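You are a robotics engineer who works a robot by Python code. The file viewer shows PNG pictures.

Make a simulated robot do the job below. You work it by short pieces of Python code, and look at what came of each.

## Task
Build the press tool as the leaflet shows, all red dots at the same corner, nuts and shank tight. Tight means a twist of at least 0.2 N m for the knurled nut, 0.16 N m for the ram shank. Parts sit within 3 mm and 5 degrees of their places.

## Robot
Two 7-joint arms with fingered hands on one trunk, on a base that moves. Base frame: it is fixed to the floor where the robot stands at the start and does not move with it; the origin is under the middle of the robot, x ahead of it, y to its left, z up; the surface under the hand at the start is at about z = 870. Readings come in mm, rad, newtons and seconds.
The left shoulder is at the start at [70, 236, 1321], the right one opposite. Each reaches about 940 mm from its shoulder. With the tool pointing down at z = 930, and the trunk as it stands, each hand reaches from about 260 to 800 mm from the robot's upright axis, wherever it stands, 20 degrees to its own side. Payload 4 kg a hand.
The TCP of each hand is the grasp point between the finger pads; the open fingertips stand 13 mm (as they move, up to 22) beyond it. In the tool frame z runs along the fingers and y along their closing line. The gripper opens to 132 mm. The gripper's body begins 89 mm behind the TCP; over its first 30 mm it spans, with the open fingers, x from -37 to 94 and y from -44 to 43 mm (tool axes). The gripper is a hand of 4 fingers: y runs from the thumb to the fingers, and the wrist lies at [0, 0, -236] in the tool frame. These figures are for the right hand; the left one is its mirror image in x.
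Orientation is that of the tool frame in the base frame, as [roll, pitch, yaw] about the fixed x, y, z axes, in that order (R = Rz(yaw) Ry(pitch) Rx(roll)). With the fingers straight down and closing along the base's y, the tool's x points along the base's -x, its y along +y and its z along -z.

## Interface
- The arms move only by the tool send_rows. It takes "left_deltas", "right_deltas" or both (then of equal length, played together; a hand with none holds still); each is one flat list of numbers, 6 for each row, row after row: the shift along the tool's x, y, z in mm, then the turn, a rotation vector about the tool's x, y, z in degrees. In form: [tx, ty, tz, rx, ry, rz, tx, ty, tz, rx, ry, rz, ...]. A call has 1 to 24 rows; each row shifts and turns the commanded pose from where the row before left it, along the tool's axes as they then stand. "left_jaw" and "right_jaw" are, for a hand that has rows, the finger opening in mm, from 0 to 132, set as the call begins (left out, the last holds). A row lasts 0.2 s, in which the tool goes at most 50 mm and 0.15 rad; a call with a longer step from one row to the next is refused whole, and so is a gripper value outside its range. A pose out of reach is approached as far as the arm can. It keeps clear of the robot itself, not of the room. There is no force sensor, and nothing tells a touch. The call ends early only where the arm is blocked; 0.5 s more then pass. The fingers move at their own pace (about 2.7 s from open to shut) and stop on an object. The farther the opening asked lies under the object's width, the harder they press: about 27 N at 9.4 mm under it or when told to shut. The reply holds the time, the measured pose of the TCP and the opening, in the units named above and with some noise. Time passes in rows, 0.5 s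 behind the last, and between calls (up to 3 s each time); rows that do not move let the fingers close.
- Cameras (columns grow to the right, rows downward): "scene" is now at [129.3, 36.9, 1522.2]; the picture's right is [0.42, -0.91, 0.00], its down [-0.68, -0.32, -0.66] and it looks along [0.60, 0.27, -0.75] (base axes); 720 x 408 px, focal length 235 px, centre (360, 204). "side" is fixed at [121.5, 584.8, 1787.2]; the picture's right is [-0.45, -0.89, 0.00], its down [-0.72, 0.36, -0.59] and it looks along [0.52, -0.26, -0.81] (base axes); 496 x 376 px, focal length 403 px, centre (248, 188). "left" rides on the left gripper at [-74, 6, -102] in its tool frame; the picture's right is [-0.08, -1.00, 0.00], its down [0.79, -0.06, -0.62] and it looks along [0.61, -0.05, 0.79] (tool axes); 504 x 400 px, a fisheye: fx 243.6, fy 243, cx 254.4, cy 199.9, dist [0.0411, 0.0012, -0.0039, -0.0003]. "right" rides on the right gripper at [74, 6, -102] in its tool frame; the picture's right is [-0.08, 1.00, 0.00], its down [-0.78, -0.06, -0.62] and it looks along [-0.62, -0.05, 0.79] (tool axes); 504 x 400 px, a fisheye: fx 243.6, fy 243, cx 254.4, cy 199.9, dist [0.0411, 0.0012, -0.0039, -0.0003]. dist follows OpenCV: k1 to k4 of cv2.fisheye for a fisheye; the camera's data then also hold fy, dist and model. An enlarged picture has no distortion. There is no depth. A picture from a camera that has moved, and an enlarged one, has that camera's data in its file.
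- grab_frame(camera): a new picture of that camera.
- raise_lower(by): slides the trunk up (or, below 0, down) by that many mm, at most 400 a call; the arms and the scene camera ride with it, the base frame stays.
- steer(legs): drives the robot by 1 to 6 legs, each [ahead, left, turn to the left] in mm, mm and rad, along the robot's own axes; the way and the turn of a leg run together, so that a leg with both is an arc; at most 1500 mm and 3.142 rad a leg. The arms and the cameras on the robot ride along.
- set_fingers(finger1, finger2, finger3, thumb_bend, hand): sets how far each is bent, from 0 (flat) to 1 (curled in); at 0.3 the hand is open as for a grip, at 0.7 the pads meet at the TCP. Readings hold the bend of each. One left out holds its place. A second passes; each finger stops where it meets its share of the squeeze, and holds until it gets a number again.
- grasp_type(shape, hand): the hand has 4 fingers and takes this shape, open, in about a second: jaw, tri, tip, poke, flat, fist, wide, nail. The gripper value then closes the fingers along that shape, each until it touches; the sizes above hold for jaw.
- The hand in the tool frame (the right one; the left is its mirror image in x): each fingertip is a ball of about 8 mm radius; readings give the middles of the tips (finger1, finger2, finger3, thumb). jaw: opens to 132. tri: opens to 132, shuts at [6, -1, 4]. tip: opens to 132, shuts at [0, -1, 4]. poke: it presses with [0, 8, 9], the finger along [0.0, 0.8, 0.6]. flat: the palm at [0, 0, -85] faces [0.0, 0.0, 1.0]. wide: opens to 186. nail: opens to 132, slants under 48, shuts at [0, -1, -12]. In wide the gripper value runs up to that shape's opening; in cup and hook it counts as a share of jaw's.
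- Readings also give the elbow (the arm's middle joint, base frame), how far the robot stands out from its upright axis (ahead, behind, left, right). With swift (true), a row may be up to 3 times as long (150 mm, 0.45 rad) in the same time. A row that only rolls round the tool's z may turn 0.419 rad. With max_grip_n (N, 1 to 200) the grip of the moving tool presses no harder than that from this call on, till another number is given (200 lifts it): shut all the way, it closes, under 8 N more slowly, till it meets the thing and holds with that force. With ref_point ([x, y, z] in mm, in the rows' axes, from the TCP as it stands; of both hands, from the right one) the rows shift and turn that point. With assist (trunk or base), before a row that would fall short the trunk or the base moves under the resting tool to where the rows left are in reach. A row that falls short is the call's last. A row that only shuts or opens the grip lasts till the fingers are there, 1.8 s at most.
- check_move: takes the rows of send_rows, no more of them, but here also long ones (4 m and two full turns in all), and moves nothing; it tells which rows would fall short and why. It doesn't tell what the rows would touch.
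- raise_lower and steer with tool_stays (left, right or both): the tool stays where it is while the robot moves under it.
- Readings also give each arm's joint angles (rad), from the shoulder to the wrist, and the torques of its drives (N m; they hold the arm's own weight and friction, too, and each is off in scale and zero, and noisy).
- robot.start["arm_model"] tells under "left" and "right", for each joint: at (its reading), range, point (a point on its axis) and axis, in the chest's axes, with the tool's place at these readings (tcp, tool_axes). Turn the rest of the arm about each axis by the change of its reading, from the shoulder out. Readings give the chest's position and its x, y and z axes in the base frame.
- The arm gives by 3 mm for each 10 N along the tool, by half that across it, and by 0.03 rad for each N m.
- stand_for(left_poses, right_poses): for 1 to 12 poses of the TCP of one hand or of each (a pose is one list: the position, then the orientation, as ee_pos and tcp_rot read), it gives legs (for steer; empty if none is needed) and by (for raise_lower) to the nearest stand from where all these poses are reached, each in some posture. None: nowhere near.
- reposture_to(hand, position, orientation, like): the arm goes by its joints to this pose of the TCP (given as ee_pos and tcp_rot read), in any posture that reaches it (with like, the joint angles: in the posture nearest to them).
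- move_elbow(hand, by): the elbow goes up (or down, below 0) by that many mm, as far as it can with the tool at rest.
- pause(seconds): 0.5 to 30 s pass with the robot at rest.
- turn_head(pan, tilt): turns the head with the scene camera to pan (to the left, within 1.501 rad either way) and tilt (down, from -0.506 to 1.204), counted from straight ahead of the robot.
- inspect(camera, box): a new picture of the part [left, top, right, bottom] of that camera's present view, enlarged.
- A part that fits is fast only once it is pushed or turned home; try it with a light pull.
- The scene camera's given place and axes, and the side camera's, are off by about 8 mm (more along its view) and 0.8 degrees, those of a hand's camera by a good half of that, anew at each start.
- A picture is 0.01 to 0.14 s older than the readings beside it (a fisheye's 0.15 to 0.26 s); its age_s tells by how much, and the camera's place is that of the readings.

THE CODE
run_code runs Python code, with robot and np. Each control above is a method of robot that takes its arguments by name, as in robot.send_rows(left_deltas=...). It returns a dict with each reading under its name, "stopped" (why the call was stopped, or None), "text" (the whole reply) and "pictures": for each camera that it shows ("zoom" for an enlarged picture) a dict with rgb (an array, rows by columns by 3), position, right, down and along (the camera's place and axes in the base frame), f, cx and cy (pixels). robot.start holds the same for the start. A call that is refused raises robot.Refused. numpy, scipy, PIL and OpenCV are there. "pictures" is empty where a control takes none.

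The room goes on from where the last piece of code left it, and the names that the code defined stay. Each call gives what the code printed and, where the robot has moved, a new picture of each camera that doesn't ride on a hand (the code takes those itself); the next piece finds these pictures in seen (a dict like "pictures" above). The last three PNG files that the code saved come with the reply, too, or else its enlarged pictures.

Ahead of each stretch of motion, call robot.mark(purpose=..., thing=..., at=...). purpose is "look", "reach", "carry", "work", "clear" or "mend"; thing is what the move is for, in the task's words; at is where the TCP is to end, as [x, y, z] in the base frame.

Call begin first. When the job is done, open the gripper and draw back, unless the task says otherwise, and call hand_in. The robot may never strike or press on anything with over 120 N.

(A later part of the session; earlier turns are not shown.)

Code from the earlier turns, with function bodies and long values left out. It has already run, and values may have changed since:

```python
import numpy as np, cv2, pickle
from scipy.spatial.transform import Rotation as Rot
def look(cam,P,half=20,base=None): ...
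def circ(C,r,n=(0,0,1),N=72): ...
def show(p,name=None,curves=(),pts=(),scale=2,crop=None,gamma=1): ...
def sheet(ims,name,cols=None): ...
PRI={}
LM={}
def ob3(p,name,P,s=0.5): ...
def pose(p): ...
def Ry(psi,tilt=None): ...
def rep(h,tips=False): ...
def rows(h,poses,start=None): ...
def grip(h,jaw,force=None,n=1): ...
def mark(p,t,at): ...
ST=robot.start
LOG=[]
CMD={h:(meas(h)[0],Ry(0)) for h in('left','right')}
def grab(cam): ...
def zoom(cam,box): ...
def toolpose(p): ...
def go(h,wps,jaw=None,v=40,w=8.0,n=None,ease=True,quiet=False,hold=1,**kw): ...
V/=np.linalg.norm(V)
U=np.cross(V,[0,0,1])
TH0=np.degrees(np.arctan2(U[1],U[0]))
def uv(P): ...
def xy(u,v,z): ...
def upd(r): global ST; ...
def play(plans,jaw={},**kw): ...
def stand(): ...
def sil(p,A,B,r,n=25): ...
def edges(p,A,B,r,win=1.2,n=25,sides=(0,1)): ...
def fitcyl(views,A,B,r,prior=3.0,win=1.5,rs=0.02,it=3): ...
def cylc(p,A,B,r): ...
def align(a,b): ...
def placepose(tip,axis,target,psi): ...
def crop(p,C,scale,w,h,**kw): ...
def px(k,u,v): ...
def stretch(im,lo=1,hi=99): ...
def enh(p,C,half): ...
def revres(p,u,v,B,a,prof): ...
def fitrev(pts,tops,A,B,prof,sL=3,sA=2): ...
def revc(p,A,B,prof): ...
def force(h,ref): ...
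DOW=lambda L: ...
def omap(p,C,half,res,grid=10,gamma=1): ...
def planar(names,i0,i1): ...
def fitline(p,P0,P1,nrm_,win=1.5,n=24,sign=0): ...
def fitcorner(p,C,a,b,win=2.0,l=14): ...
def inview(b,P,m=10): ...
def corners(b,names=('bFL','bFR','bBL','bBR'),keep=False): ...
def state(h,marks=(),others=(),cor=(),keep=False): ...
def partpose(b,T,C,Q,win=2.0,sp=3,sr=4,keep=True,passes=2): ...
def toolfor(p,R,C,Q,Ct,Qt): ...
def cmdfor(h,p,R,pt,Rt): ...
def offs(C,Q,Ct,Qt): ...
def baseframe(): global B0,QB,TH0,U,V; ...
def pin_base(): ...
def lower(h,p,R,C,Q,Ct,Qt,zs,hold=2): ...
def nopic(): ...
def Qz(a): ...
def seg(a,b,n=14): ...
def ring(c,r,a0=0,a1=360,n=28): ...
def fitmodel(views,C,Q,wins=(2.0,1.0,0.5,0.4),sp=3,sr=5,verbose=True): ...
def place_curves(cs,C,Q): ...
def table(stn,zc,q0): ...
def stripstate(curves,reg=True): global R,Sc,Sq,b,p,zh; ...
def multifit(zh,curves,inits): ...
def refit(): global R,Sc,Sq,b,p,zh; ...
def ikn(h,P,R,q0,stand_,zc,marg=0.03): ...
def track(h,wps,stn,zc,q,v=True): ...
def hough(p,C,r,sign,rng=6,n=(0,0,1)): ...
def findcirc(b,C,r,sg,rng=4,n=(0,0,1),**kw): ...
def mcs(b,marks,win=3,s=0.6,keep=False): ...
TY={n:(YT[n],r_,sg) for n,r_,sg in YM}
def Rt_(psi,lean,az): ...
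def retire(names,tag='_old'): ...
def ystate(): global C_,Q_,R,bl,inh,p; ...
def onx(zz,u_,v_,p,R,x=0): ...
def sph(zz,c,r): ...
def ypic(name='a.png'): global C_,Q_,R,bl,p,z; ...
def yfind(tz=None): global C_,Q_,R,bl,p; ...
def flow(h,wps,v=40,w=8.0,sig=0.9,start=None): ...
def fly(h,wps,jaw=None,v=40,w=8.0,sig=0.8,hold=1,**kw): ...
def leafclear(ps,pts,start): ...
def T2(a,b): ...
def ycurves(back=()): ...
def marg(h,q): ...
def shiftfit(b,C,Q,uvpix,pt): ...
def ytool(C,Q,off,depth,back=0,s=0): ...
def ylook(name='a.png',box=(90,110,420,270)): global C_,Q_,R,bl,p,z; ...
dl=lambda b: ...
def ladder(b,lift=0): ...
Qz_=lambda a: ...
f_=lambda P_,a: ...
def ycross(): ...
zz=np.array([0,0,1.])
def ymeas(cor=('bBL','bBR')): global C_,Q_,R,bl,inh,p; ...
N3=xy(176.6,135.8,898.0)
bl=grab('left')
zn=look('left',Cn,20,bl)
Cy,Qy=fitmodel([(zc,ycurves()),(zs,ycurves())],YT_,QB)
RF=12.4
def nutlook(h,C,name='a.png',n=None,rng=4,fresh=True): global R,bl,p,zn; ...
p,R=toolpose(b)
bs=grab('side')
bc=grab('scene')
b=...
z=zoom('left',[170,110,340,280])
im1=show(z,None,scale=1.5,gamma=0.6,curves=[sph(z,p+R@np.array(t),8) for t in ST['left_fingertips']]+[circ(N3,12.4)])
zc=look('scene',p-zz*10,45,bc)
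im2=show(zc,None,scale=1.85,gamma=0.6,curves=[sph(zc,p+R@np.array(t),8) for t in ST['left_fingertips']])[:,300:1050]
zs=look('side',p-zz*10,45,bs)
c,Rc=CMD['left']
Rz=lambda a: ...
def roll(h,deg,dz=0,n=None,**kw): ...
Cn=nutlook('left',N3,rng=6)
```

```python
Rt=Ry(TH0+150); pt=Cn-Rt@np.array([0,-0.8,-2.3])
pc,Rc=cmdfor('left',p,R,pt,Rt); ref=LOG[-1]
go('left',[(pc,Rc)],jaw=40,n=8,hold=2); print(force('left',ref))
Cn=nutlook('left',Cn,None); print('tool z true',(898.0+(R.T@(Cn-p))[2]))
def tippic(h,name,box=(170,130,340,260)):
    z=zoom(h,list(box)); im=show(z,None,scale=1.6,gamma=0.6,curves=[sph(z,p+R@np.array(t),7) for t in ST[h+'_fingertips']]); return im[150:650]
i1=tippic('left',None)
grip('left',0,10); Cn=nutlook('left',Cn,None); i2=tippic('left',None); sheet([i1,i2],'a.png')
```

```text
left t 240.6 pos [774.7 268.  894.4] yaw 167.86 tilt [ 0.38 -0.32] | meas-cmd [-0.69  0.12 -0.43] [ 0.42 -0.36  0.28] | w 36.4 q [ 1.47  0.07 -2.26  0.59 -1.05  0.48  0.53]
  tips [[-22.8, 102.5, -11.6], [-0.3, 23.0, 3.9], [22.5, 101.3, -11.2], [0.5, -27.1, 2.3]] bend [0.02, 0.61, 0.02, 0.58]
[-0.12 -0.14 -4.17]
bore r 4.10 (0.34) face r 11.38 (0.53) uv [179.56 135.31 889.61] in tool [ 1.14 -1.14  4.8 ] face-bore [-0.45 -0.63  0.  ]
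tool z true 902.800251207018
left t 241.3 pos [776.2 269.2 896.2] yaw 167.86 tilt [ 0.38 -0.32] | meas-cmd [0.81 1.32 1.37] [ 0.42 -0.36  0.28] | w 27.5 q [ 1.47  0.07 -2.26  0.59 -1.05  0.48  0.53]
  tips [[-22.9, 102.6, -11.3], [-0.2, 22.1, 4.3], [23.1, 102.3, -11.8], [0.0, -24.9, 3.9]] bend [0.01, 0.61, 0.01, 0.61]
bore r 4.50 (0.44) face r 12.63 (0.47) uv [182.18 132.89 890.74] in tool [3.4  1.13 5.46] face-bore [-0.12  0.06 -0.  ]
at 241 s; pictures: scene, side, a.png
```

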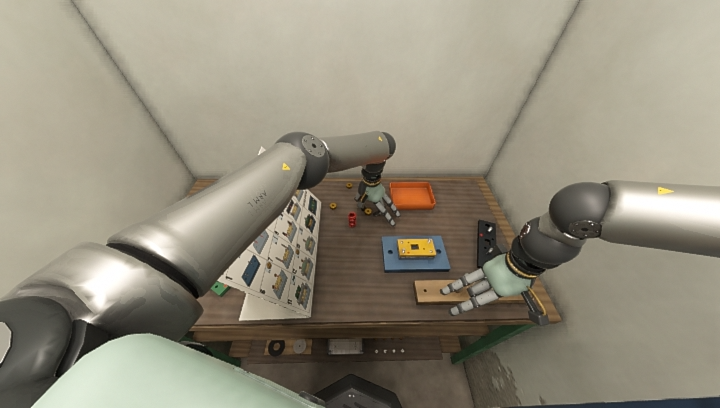

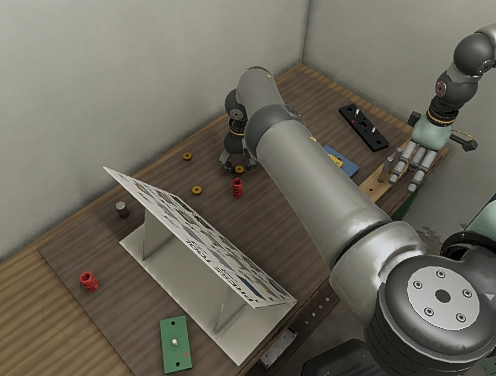

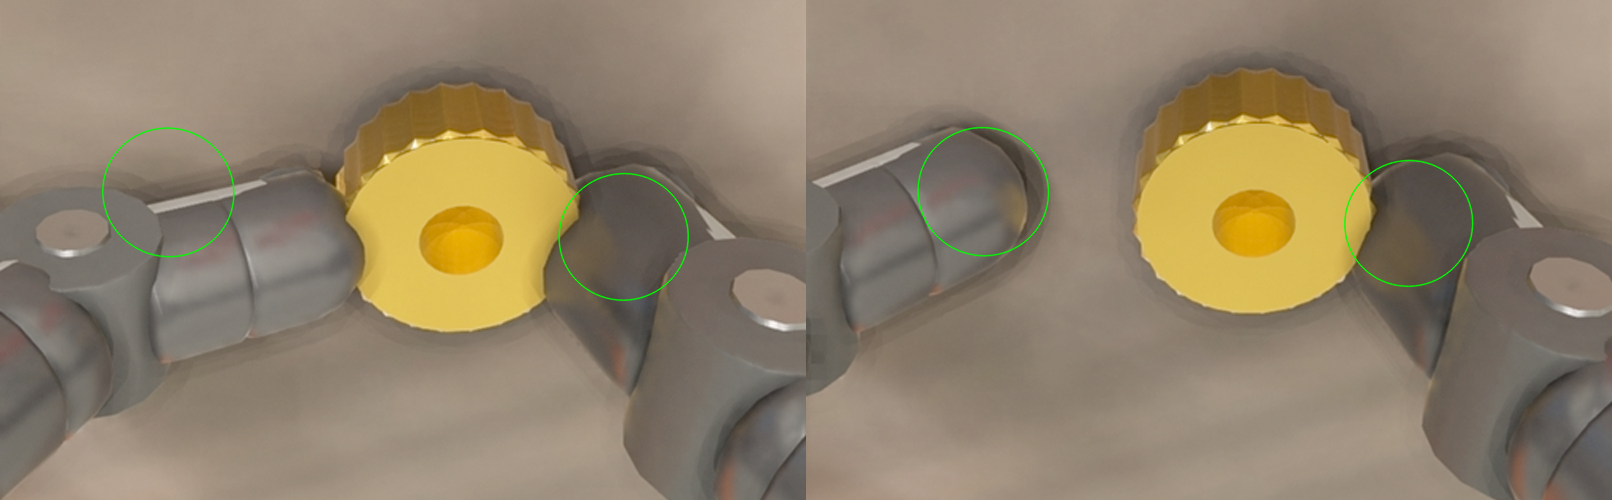

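```python
r=upd(robot.pause(seconds=1.0)); rep('left',True)
bl=grab('left'); p,R=toolpose(bl)
Cn=p+R@np.array([0,-4,-2.0]); Cn=nutlook('left',Cn,None,rng=6); i2=tippic('left',None); sheet([i2],'a.png')
```

```text
left t 242.3 pos [775.2 267.6 895.4] yaw 167.85 tilt [ 0.21 -0.28] | meas-cmd [-0.19 -0.28  0.57] [ 0.25 -0.32  0.28] | w 15.4 q [ 1.47  0.07 -2.26  0.59 -1.05  0.48  0.53]
  tips [[-22.7, 98.5, -9.0], [0.3, 13.5, 3.7], [23.2, 97.9, -9.3], [-0.2, -15.0, 3.0]] bend [0.06, 0.67, 0.06, 0.66]
bore r 4.39 (1.00) face r 12.24 (0.73) uv [174.22 134.87 896.23] in tool [-3.82  1.6  -0.84] face-bore [ 0.02  0.03 -0.  ]
at 242 s; pictures: scene, side, a.png
```

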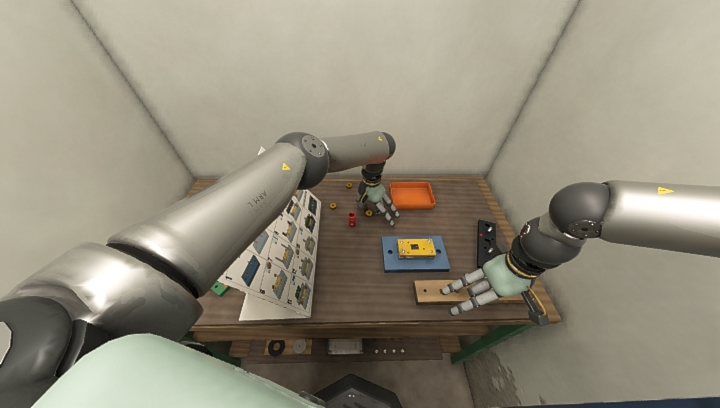

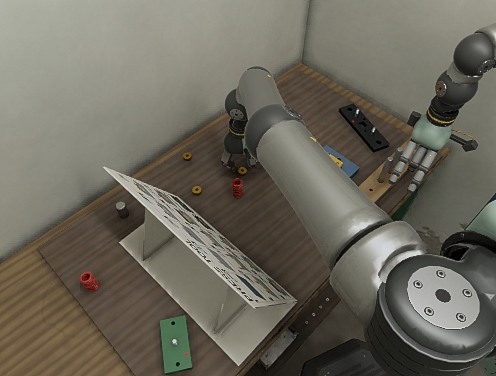

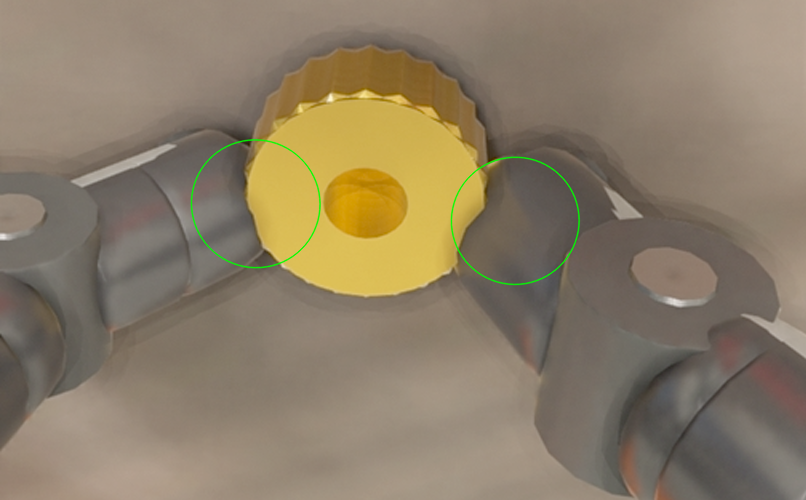

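```python
bs=grab('side'); bc=grab('scene')
for b in (bs,bc):
    zz_,C2,r2,inl=findcirc(b,N3,4.3,1,12); print(b['cam'],uv(C2),r2,inl,'in tool',R.T@(C2-p))
bl=grab('left'); i1=tippic('left',None,(170,110,340,260))
zs=look('side',N3,35,bs); zc=look('scene',N3,35,bc)
sheet([i1,show(zs,None,scale=1.5,gamma=0.6)],'a.png'); show(zc,'b.png',scale=1.5,gamma=0.6)
```

```text
side [169.89 138.36 898.  ] 4.305144417294091 0.8555555555555555 in tool [-9.31  0.75 -2.62]
scene [170.74 138.37 898.  ] 4.186085738032055 0.6 in tool [-8.59  0.32 -2.62]
at 242 s; pictures: a.png, b.png
```

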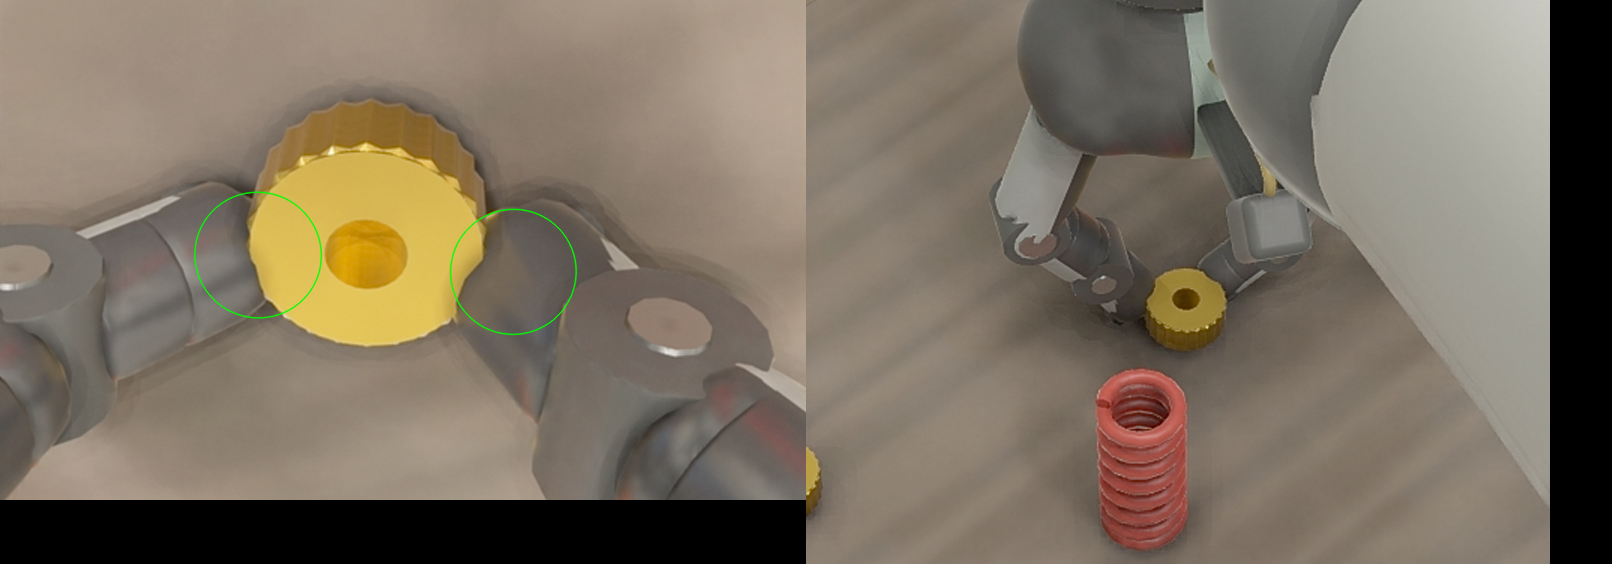

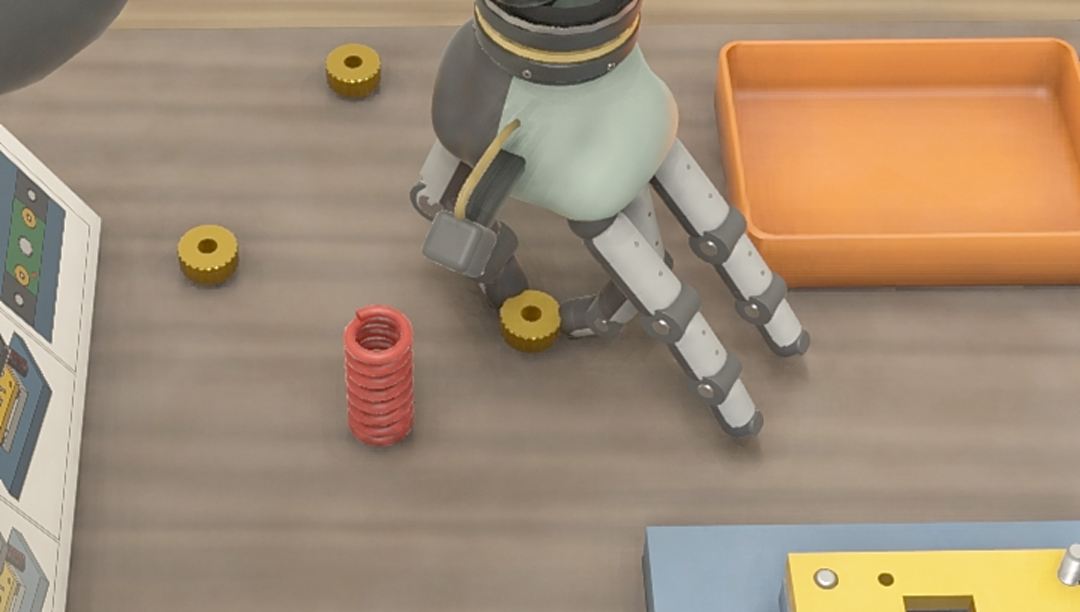

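```python
c,Rc=CMD['left']
play({'left':[(c+zz*k,Rc) for k in (3,10,19,25)]},{'left':55},max_grip_n=200)
r=upd(robot.grasp_type(shape='nail',hand='left'))
c,Rc=CMD['left']; t=c-Rc[:,0]*10-zz*12
go('left',[(t,Rc)],jaw=37,n=8,hold=6); rep('left',True)
bl=grab('left'); p,R=toolpose(bl); Cn=nutlook('left',xy(169,139,898),None,rng=9); sheet([tippic('left',None,(170,90,340,260))],'a.png')
```

```text
left t 247.4 pos [764.7 270.3 908. ] yaw 167.85 tilt [ 0.23 -0.17] | meas-cmd [-0.93  0.26  0.17] [ 0.28 -0.21  0.28] | w 37.1 q [ 1.51  0.14 -2.19  0.75 -1.07  0.39  0.56]
  tips [[-23.5, 100.6, -11.6], [-0.3, 26.4, -11.2], [22.7, 101.8, -11.4], [0.2, -29.4, -12.6]] bend [0.02, 0.64, 0.02, 0.45]
left t 247.4 pos [764.7 270.3 908. ] yaw 167.85 tilt [ 0.23 -0.17] | meas-cmd [-0.93  0.26  0.17] [ 0.28 -0.21  0.28] | w 37.1 q [ 1.51  0.14 -2.19  0.75 -1.07  0.39  0.56]
  tips [[-23.5, 100.6, -11.6], [-0.3, 26.4, -11.2], [22.7, 101.8, -11.4], [0.2, -29.4, -12.6]] bend [0.02, 0.64, 0.02, 0.45]
bore r 4.43 (1.00) face r 12.35 (0.87) uv [163.12 144.69 897.58] in tool [-7.53 -0.82 10.41] face-bore [ 0.02 -0.    0.  ]
at 247 s; pictures: scene, side, a.png
```

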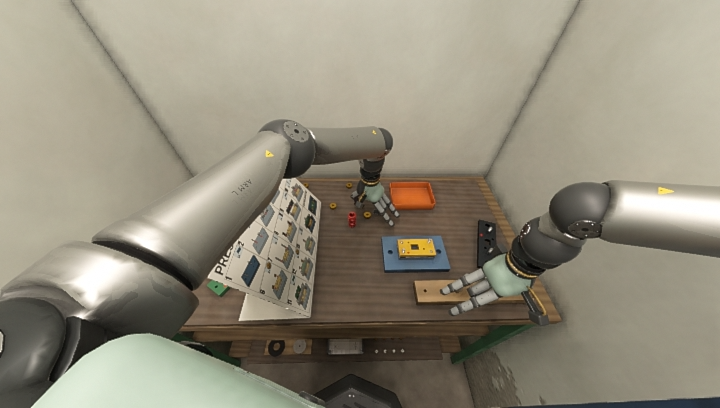

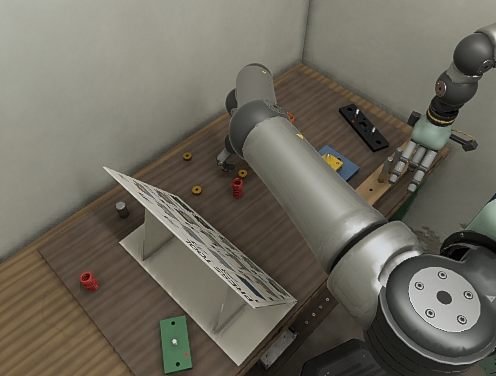

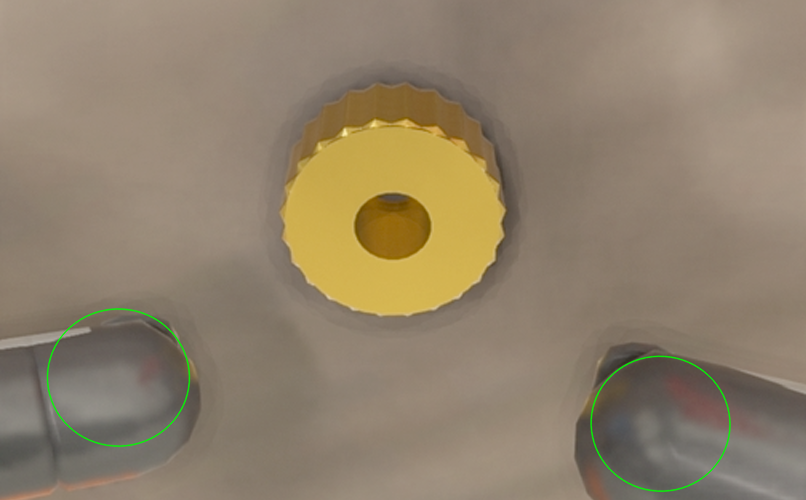

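```python
mark('reach','knurled nut',np.r_[Cn[:2],879.5])
Rt=Ry(TH0+150); pt=Cn-Rt@np.array([0,-1.4,-18.6])
pc,Rc=cmdfor('left',p,R,pt,Rt); ref=LOG[-1]
go('left',[(pc+zz*20,Rc,8),(pc,Rc,8)],hold=2); print(force('left',ref))
bl=grab('left'); p,R=toolpose(bl); Cn=nutlook('left',p+R@np.array([0,-1.4,-18.6]),None); sheet([tippic('left',None,(170,130,340,300))],'a.png')
```

```text
left t 249.8 pos [757.6 270.5 879.2] yaw 167.91 tilt [-0.23 -0.36] | meas-cmd [-0.56 -0.58  0.38] [-0.   -0.48  0.15] | w 37.0 q [ 1.46  0.15 -2.18  0.74 -1.04  0.36  0.56]
[ 0.71 -1.64 -2.91]
bore r 4.45 (1.00) face r 12.43 (0.90) uv [164.34 144.01 897.97] in tool [  0.94  -2.08 -18.77] face-bore [ 0.01 -0.01  0.  ]
at 250 s; pictures: scene, side, a.png
```

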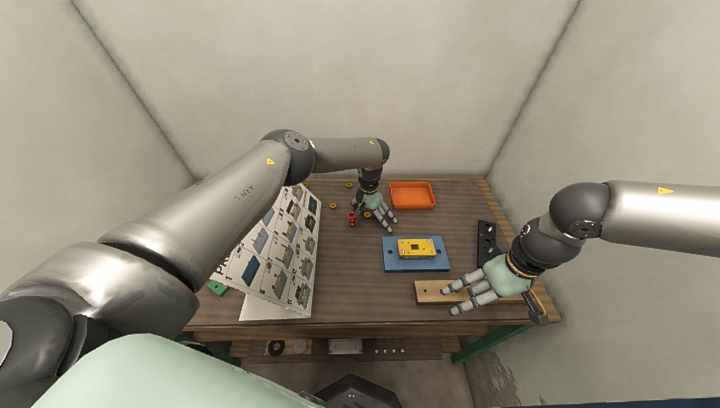

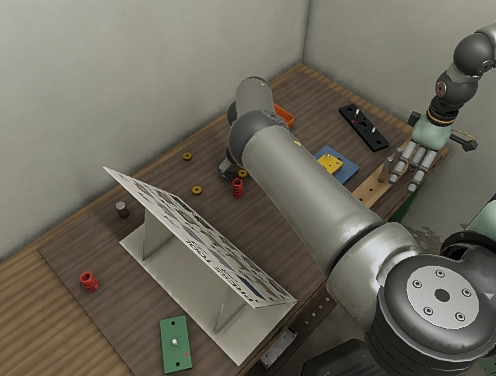

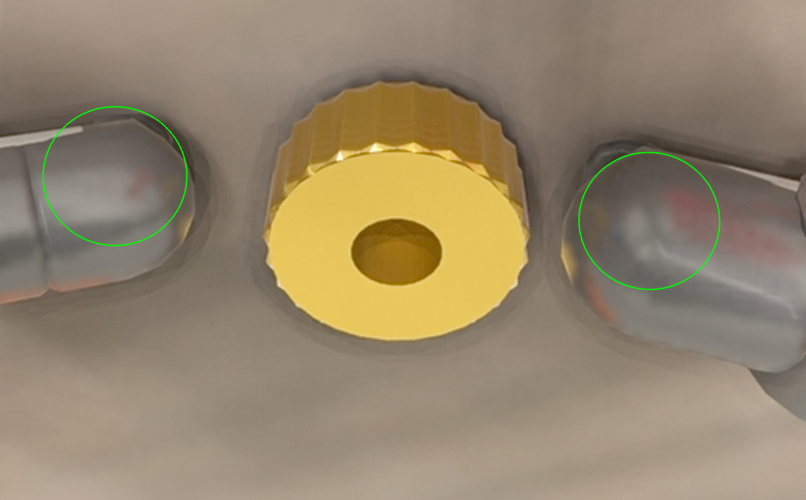

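```python
c,Rc=CMD['left']; t=c+Rc[:,0]*0.9-Rc[:,1]*0.4
play({'left':[(t,Rc)]*8},{'left':0},max_grip_n=5); rep('left',True)
bl=grab('left'); p,R=toolpose(bl); Cn=nutlook('left',p+R@np.array([0,-1.4,-18.6]),None); sheet([tippic('left',None,(170,130,340,300))],'a.png')
```

```text
left t 251.6 pos [757.6 268.8 881.6] yaw 167.67 tilt [-1.07 -0.18] | meas-cmd [-1.52 -2.48  2.79] [-0.84 -0.29 -0.08] | w 17.8 q [ 1.46  0.15 -2.17  0.73 -1.03  0.38  0.55]
  tips [[-22.9, 96.1, -6.3], [-0.2, 14.8, -11.7], [23.1, 96.2, -5.9], [0.3, -21.0, -12.3]] bend [0.07, 0.71, 0.07, 0.51]
bore r 4.48 (1.00) face r 12.54 (0.81) uv [161.85 144.93 901.03] in tool [ -1.99  -3.02 -19.5 ] face-bore [ 0.15 -0.02  0.  ]
at 252 s; pictures: scene, side, a.png
```

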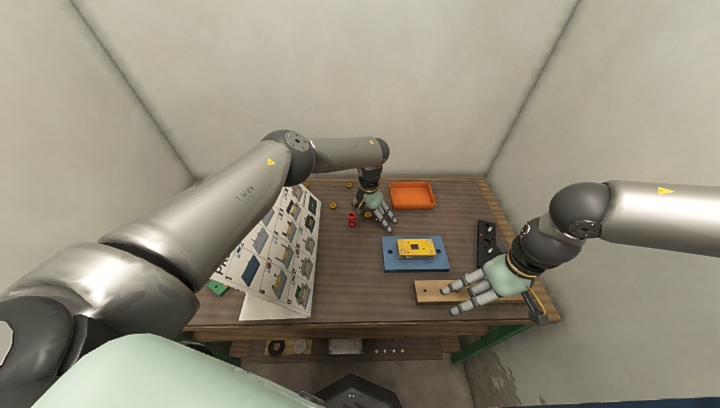

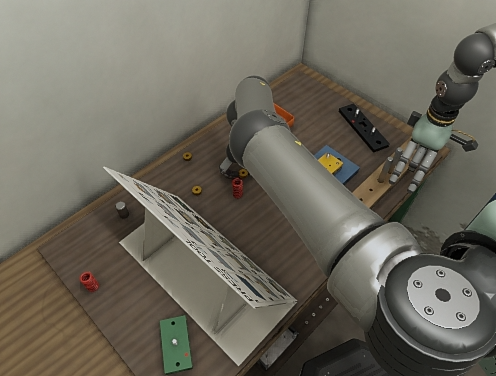

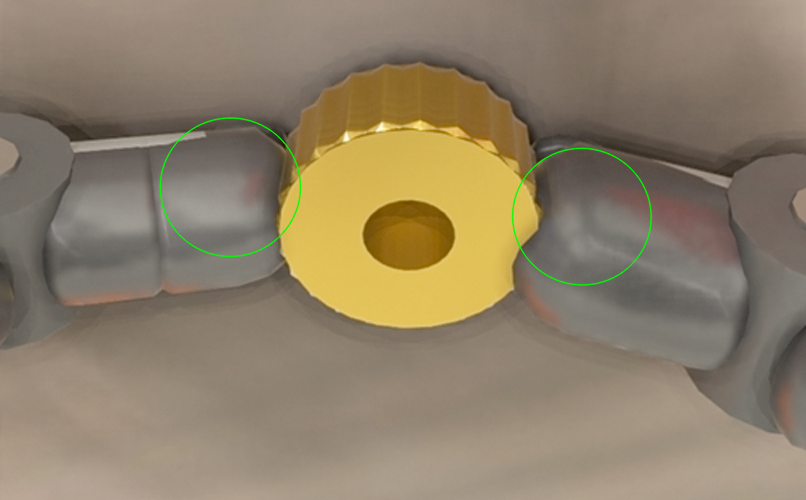

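```python
c,Rc=CMD['left']; inn=R.T@(Cn-p)
mark('carry','knurled nut',xy(-17,43,947))
play({'left':[(c+zz*k,Rc) for k in (5,10,10,10)]}); rep('left',True)
bl=grab('left'); p,R=toolpose(bl); Cn=nutlook('left',p+R@inn,None,rng=6); sheet([tippic('left',None,(170,130,340,300))],'a.png')
```

```text
left t 252.4 pos [759.4 270.  886.9] yaw 167.91 tilt [-0.25 -0.18] | meas-cmd [ 0.28 -1.28 -1.91] [-0.02 -0.3   0.15] | w 17.8 q [ 1.48  0.16 -2.17  0.76 -1.05  0.36  0.56]
  tips [[-23.3, 91.1, -2.9], [-0.2, 14.8, -11.7], [23.3, 91.7, -2.8], [0.3, -21.0, -12.3]] bend [0.12, 0.71, 0.11, 0.51]
bore r 4.44 (1.00) face r 12.41 (0.78) uv [163.75 145.26 906.41] in tool [ -2.06  -2.98 -19.53] face-bore [ 0.15 -0.03  0.  ]
at 252 s; pictures: scene, side, a.png
```

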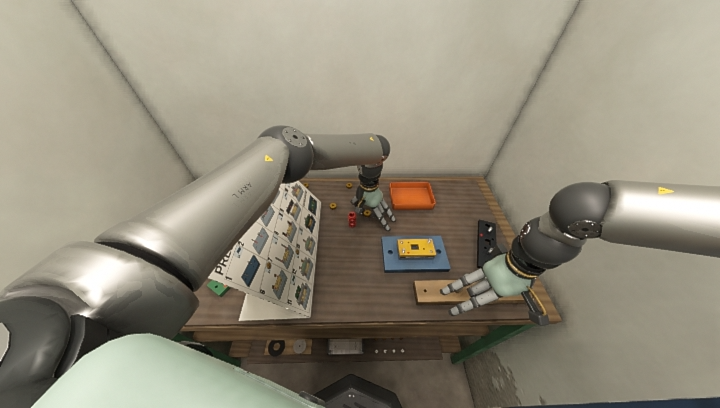

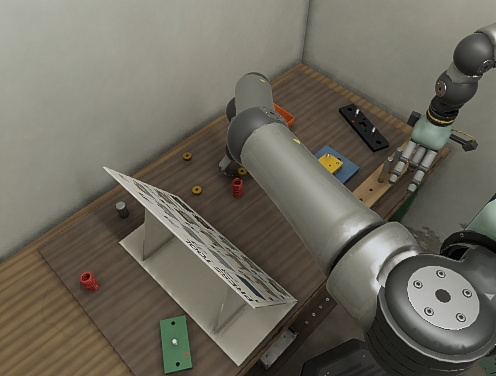

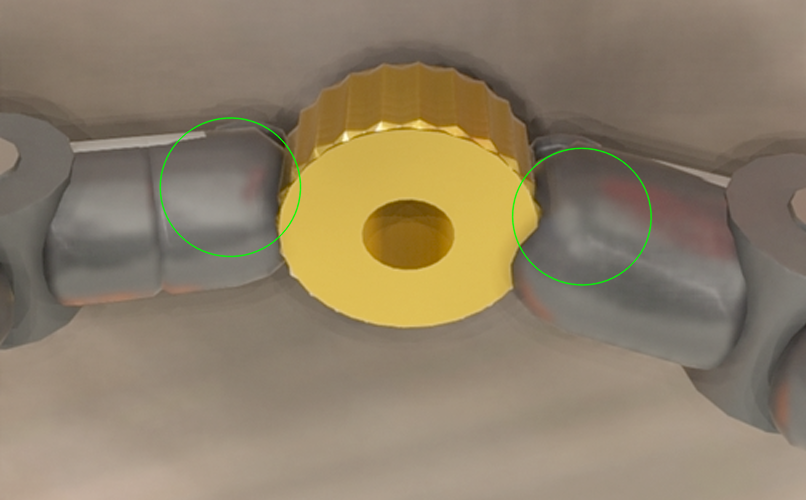

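```python
src='''
def nutpose(h,C,Q,name=None,fresh=True):
    global bl,p,R,zn
    if fresh: bl=grab(h); p,R=toolpose(bl)
    zn=look(h,C,24,bl); o=pose(zn)[0]; w=Q.T@(o-C); a0=np.degrees(np.arctan2(w[1],w[0]))
    C=hough(zn,np.array(C,float),4.45,0,3,Q[:,2])
    cs=[ring([0,0,0],4.45,n=40),ring([0,0,0],RF,a0-65,a0+65,40),ring([0,0,0],RF,a0+125,a0+235,30)]
    C,Q=fitmodel([(zn,cs)],C,Q,wins=(1.0,0.5,0.35,0.3),verbose=False)
    print('nut uv',uv(C),'in tool',R.T@(C-p),'axis in tool',np.degrees(R.T@Q[:,2])[:2],'axis uv',np.degrees(Q[:,2]@QB)[:2])
    if name: show(zn,name,scale=1.3,gamma=0.8,curves=place_curves(cs+[ring([0,0,-13.4],12.7,a0-70,a0+70)],C,Q))
    return C,Q
'''
exec(src); open('lib14.py','a').write(src)
Cn,Qn=nutpose('left',Cn,np.eye(3),'a.png'); inh=(R.T@(Cn-p),R.T@Qn)
```

```text
nut uv [164.49 144.9  905.48] in tool [ -1.24  -3.05 -18.6 ] axis in tool [-1.37  0.47] axis uv [-1.54  0.64]
at 252 s; pictures: a.png
```

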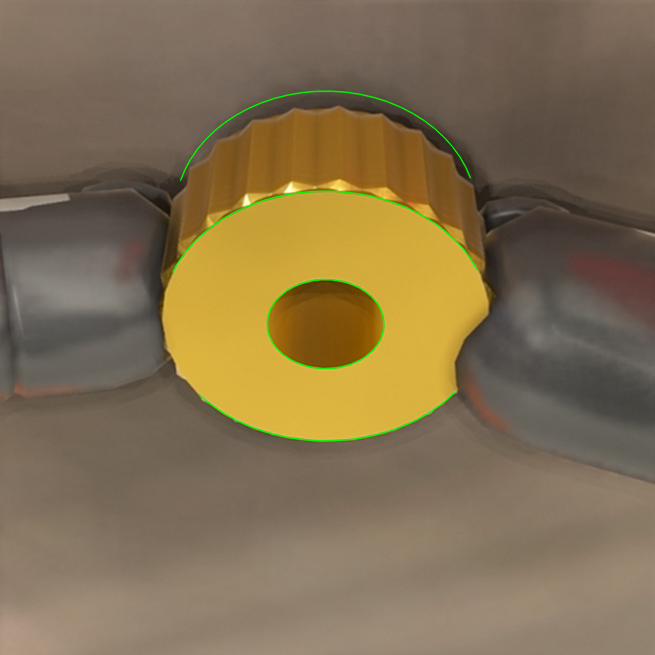

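```python
NH=12.0; SL=LM['stL'].copy(); SR=LM['stR'].copy()
def nuttool(inh,top,psi):
    "tool pose that holds the nut level with the middle of its top face at top"
    R1=Ry(TH0+psi); R1=align(R1@inh[1][:,2],[0,0,1])@R1; return np.array(top)-R1@inh[0],R1
inh=(np.array([-1.6,-3.0,-19.0]),inh[1])
pc,Rc=cmdfor('left',p,R,*nuttool(inh,SL+zz*(NH+5),170)); c=CMD['left'][0]
fly('left',[(c+zz*45,None,16),(xy(110,112,985),TH0+155,32),(pc+zz*30+10*U,Rc,32),(pc,Rc,10)],sig=0.7,hold=3)
YM2=[('hL',8.3,1),('hR',8.3,1),('stR',2.95,0),('stL',2.95,0)]
bl,p,R=state('left',YM2,cor=('bFL','bBL','bFR','bBR'))
Cn,Qn=nutpose('left',p+R@inh[0],R@inh[1],None,fresh=False); print('off stud',(Cn-NH*Qn[:,2]-SL)@QB)
show(bl,'a.png',scale=2,gamma=0.8,curves=[circ(LM[n],r) for n,r,_ in YM2])
bc=grab('scene'); zc=look('scene',Cn,40,bc); show(zc,'b.png',scale=2,crop=(350,150,1100,650),curves=[circ(Cn,12.4,Qn[:,2]),circ(Cn,4.45,Qn[:,2]),circ(SL,2.95)])
```

```text
left t 256.3 pos [619.3 118.1 949.6] yaw -171.68 tilt [-0.72  1.52] | meas-cmd [ 0.11 -0.33 -1.77] [-0.   -0.11  0.28] | w 17.7 q [ 1.59  0.15 -1.95  1.4  -1.2   0.1   1.45]
left hL(0.4,1.8) ~hR(0.6,2.2) ~stR(-1.3,3.3) ~stL(-3.0,-1.5)
left bFL(0.2,1.7) ~bBL(0.6,-2.9) ~bFR(0.6,1.4) ~bBR(2.4,-0.7)
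true [619.19 116.69 949.16] uv [-16.83  39.35 949.16] true-read [-0.11 -1.41 -0.44] rot [-0.08  0.    0.05] cam [-68.75   3.07 -94.44]
nut uv [-16.98  42.45 967.61] in tool [ -1.19  -2.85 -18.45] axis in tool [-1.49  0.43] axis uv [0.15 0.12]
off stud [ 0.   -0.59  4.15]
at 256 s; pictures: scene, side, a.png, b.png
```

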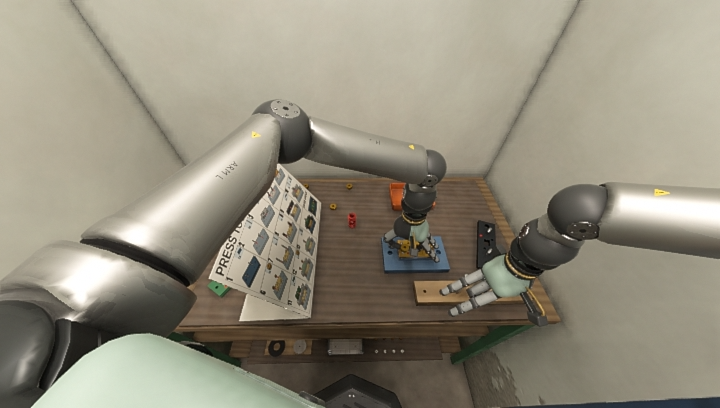

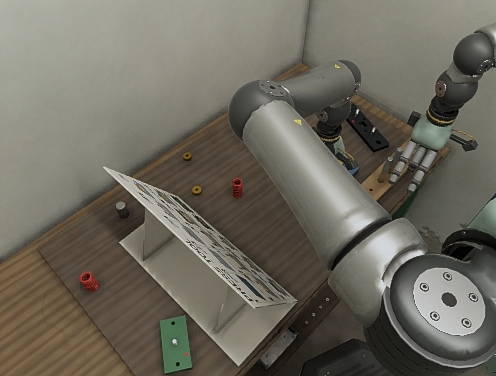

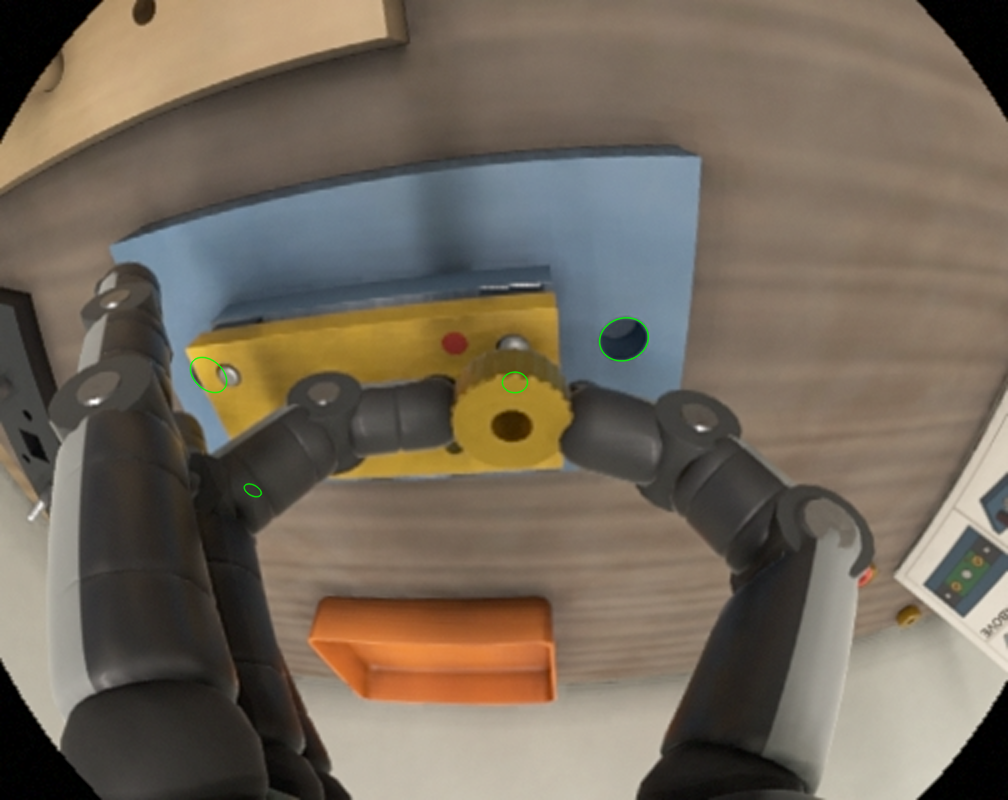

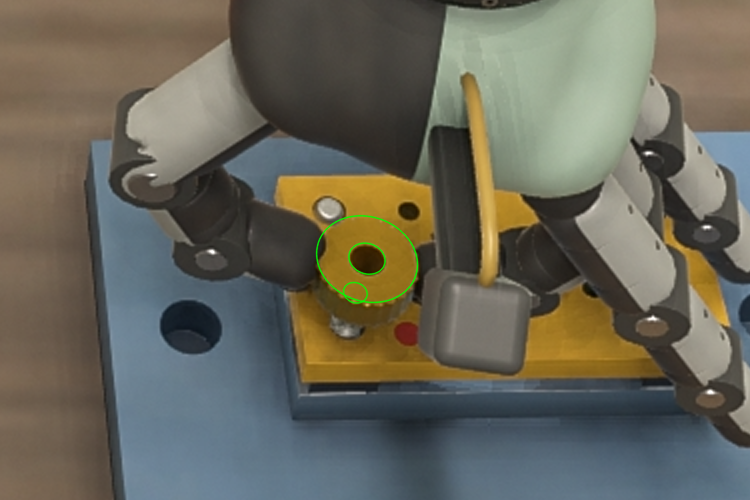

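```python
YD=Cy+Qy@TY['ydot'][0]; LM['Ydot']=YD.copy(); PRI['Ydot']=(YD.copy(),0.5)
zc_,C2,r2,inl=findcirc(bl,YD,3.5,0,2); print((C2-YD)@QB,r2,inl); ob3(zc_,'Ydot',C2,0.6)
YM2=[('hL',8.3,1),('hR',8.3,1),('Ydot',3.48,0)]
def nmeas(S,h='left',name=None,marks=None):
    global bl,p,R,Cn,Qn,inh
    bl,p,R=state(h,marks or YM2,cor=('bFL','bBL','bFR','bBR'))
    Cn,Qn=nutpose(h,p+R@inh[0],R@inh[1],name,fresh=False); print('bottom off stud top',(Cn-NH*Qn[:,2]-S)@QB); inh=(R.T@(Cn-p),R.T@Qn)
inh=(R.T@(Cn-p),R.T@Qn)
c,Rc=CMD['left']; ref=LOG[-1]; t=c+0.6*V+0.15*U
play({'left':[(t-zz*k,Rc) for k in (1.5,3.5,5.5,7,8,8,8)]}); rep('left',True); print(force('left',ref))
nmeas(SL,name='a.png')
```

```text
[0.21 0.08 0.  ] 3.446785378124388 1.0
left t 257.8 pos [619.3 117.9 940.8] yaw -171.68 tilt [-0.72  1.52] | meas-cmd [ 0.16 -1.14 -2.57] [-0.   -0.11  0.28] | w 17.7 q [ 1.57  0.15 -1.95  1.39 -1.19  0.09  1.44]
  tips [[-23.3, 91.1, -2.9], [-0.2, 14.8, -11.7], [23.3, 91.7, -2.8], [0.3, -21.0, -12.3]] bend [0.12, 0.71, 0.11, 0.52]
[-0.74 -0.07 -1.54]
left hL(-0.0,-0.0) ~hR(2.5,2.0) Ydot(0.1,0.3)
left bFL(0.2,0.0) ~bBL(1.4,-1.1) ~bFR(0.0,0.6) ~bBR(1.5,-3.1)
true [619.16 117.79 941.11] uv [-16.52  40.41 941.11] true-read [-0.14 -0.11  0.31] rot [-0.09  0.02  0.02] cam [-68.77   3.09 -94.47]
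nut uv [-16.98  43.46 959.56] in tool [ -1.5   -2.74 -18.44] axis in tool [-5.87  0.12] axis uv [-4.1   1.17]
bottom off stud top [ 0.89  0.2  -3.87]
at 258 s; pictures: scene, side, a.png
```

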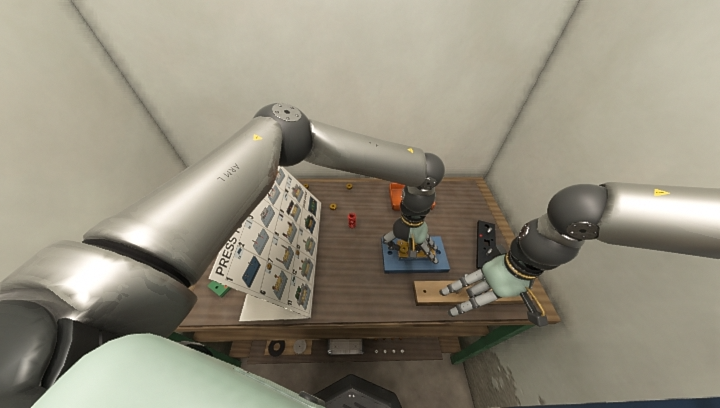

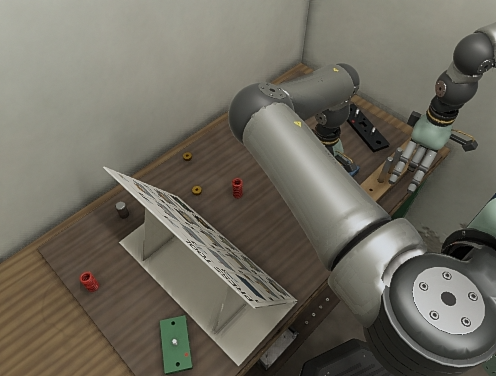

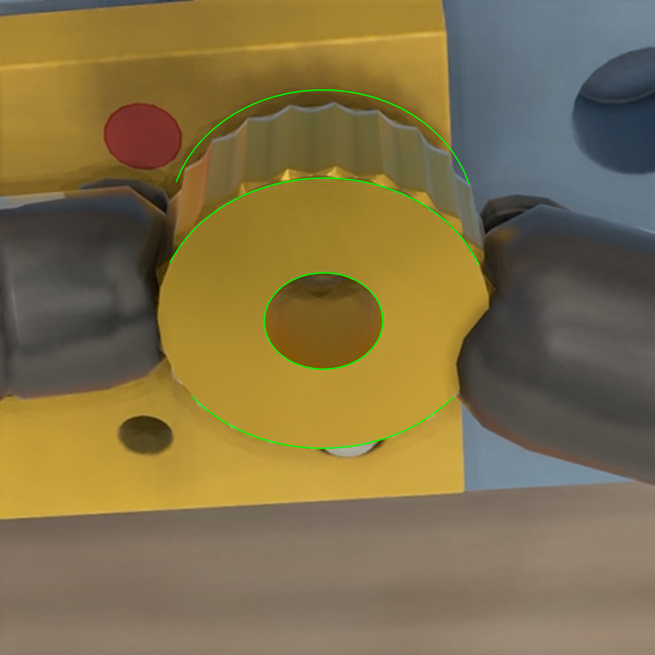

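```python
c,Rc=CMD['left']; t=c+1.0*U-0.3*V
play({'left':[(t-zz*k,Rc) for k in (0,1,2,2.5,2.5,2.5)]}); rep('left',True); print(force('left',ref))
nmeas(SL,name='a.png')
```

```text
left t 259.1 pos [620.2 116.6 937.7] yaw -171.68 tilt [-0.61  1.53] | meas-cmd [ 0.01 -2.47 -3.17] [ 0.11 -0.1   0.28] | w 17.7 q [ 1.57  0.15 -1.96  1.38 -1.19  0.09  1.44]
  tips [[-23.3, 91.1, -2.9], [-0.2, 14.8, -11.7], [23.3, 91.7, -2.8], [0.3, -21.0, -12.3]] bend [0.12, 0.71, 0.11, 0.52]
[ 0.3  -0.45 -0.94]
left hL(0.5,-1.3) ~hR(0.8,3.0) Ydot(0.3,-1.3)
left bFL(0.6,-1.2) ~bBL(-1.2,-0.1) bFR(0.3,-0.9) ~bBR(0.6,-2.3)
true [619.74 117.75 937.83] uv [-15.99  40.19 937.83] true-read [-0.46  1.15  0.13] rot [-0.15  0.02  0.  ] cam [-68.81   2.98 -94.48]
nut uv [-16.22  43.31 956.37] in tool [ -1.3   -2.86 -18.54] axis in tool [-1.97  0.47] axis uv [-0.31  0.11]
bottom off stud top [ 0.85  0.27 -7.09]
at 259 s; pictures: scene, side, a.png
```

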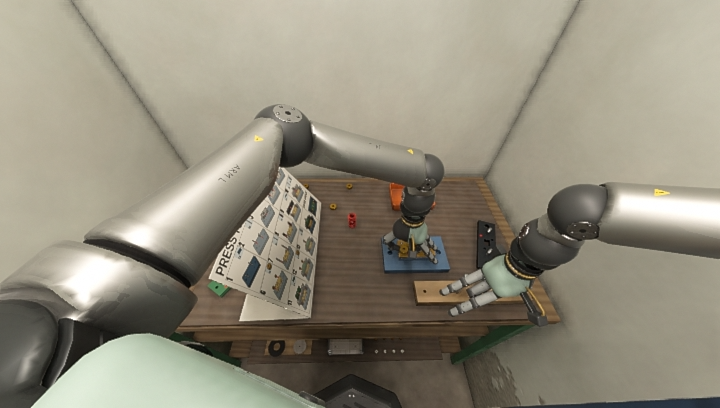

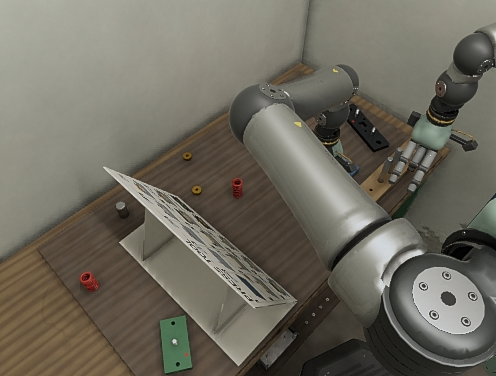

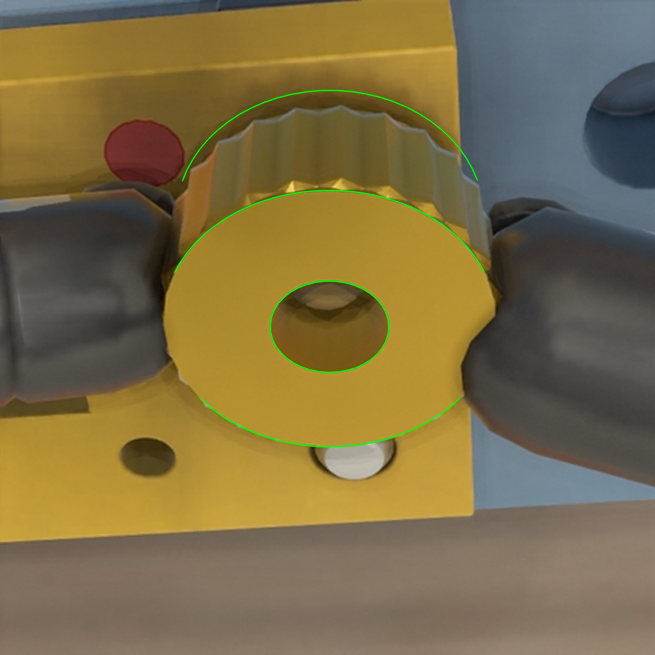

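```python
def orbit(h,deg,dz,axis,n=None):
    "poses that turn the tool about an upright-in-tool axis through the tool-frame point axis (x,y); positive is clockwise from above"
    c,Rc=CMD[h]; n=n or int(np.ceil(abs(deg)/23.9)); a=np.array([axis[0],axis[1],0.]); out=[]
    for k in range(1,n+1):
        Rk=Rc@Rz(deg*k/n); out.append((c+Rc@a-Rk@a+Rc[:,2]*dz*k/n,Rk))
    return out
mark('work','knurled nut',xy(-17,43,935))
c,Rc=CMD['left']; ax_=np.array([-1.9,-2.9])
# turn about the upright, in short rows, as the tool leans 1.6 degrees
P0=c+Rc@np.array([-1.9,-2.9,-19.0]); ps=[]
for k in range(1,6):
    D=Rz(-8*k); ps.append((P0+D@(c-P0)-zz*0.6*k,D@Rc))
play({'left':ps+[ps[-1]]*2}); rep('left',True); print(force('left',ref))
nmeas(SL,name='a.png')
```

```text
left t 260.6 pos [619.5 117.5 934.8] yaw 148.39 tilt [0.48 1.72] | meas-cmd [ 1.55 -1.11 -3.07] [-0.01  0.01  0.35] | w 17.1 q [ 1.65  0.09 -2.1   1.4  -1.09  0.2   0.81]
  tips [[-23.3, 91.1, -2.9], [-0.2, 14.8, -11.7], [23.3, 91.7, -2.8], [0.3, -21.0, -12.3]] bend [0.12, 0.71, 0.11, 0.52]
[ 2.04  0.38 -3.35]
left hL(1.1,0.5) ~hR(-0.9,-3.1) ~Ydot(-3.7,0.8)
left bFL(0.9,0.6) bBL(1.1,0.2) ~bFR(-0.8,-2.4) ~bBR(0.1,0.7)
true [618.66 117.05 934.6 ] uv [-17.22  39.86 934.6 ] true-read [-0.84 -0.45 -0.2 ] rot [0.09 0.05 0.16] cam [-68.93   3.19 -94.43]
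nut uv [-15.9   42.01 952.88] in tool [ -1.35  -2.26 -18.27] axis in tool [-2.37  0.57] axis uv [-0.46  0.34]
bottom off stud top [  1.21  -1.08 -10.58]
at 261 s; pictures: scene, side, a.png
```

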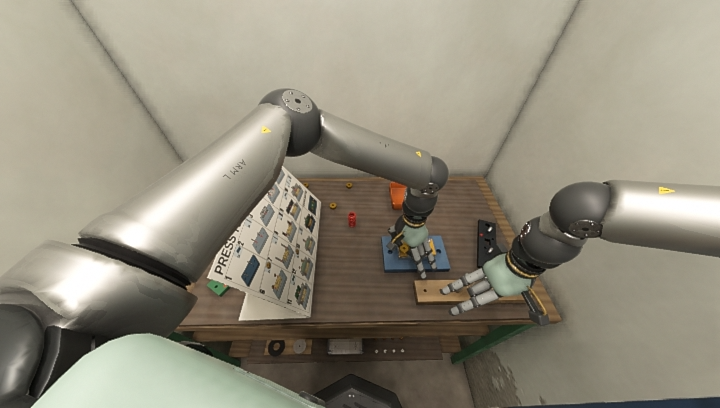

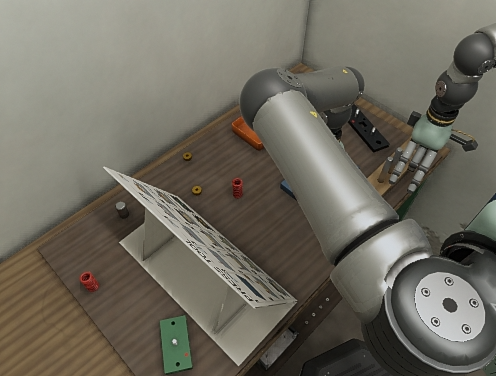

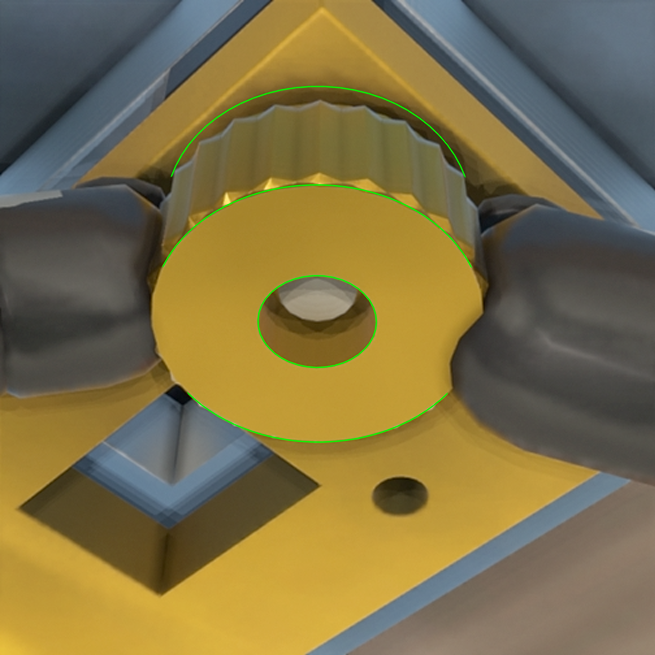

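```python
c,Rc=CMD['left']; P0=c+Rc@np.array([-2.2,-2.6,-19.0]); ps=[]; ref=LOG[-1]
for k in range(1,9):
    D=Rz(-8.4*k); ps.append((P0+D@(c-P0)-zz*0.4*k,D@Rc))
play({'left':ps+[ps[-1]]*2}); rep('left',True); print(force('left',ref),ST['left_joint torques'])
nmeas(SL,name='a.png')
bc=grab('scene'); zc=look('scene',Cn,40,bc); show(zc,'b.png',scale=2,crop=(350,150,1100,650),gamma=0.7)
```

```text
left t 262.7 pos [616.5 118.2 936.1] yaw 81.06 tilt [2.04 0.06] | meas-cmd [ 1.45 -2.44  1.43] [ 0.27 -0.14  0.22] | w 18.2 q [ 1.72  0.04 -2.21  1.44 -0.99  0.22 -0.27]
  tips [[-23.3, 91.1, -2.9], [-0.2, 14.8, -11.7], [23.3, 91.7, -2.8], [0.4, -21.2, -13.1]] bend [0.12, 0.71, 0.11, 0.52]
[ 1.72  1.18 -3.27] [19.35, 0.63, 3.58, -1.66, -0.17, -0.29, -0.04]
left hL(1.4,-1.1) ~hR(-2.4,2.9) ~Ydot(-2.0,-0.3)
left ~bFL(0.1,-0.4) ~bFR(-2.2,1.2) ~bBR(0.3,-2.0)
true [615.22 119.21 935.89] uv [-19.82  42.98 935.89] true-read [-1.28  1.01 -0.21] rot [0.14 0.08 0.15] cam [-68.99   3.33 -94.41]
nut uv [-17.87  42.16 955.44] in tool [ -0.88  -1.95 -19.55] axis in tool [-2.73  0.94] axis uv [-0.14  0.73]
bottom off stud top [-0.83 -1.01 -8.02]
at 263 s; pictures: scene, side, a.png, b.png
```

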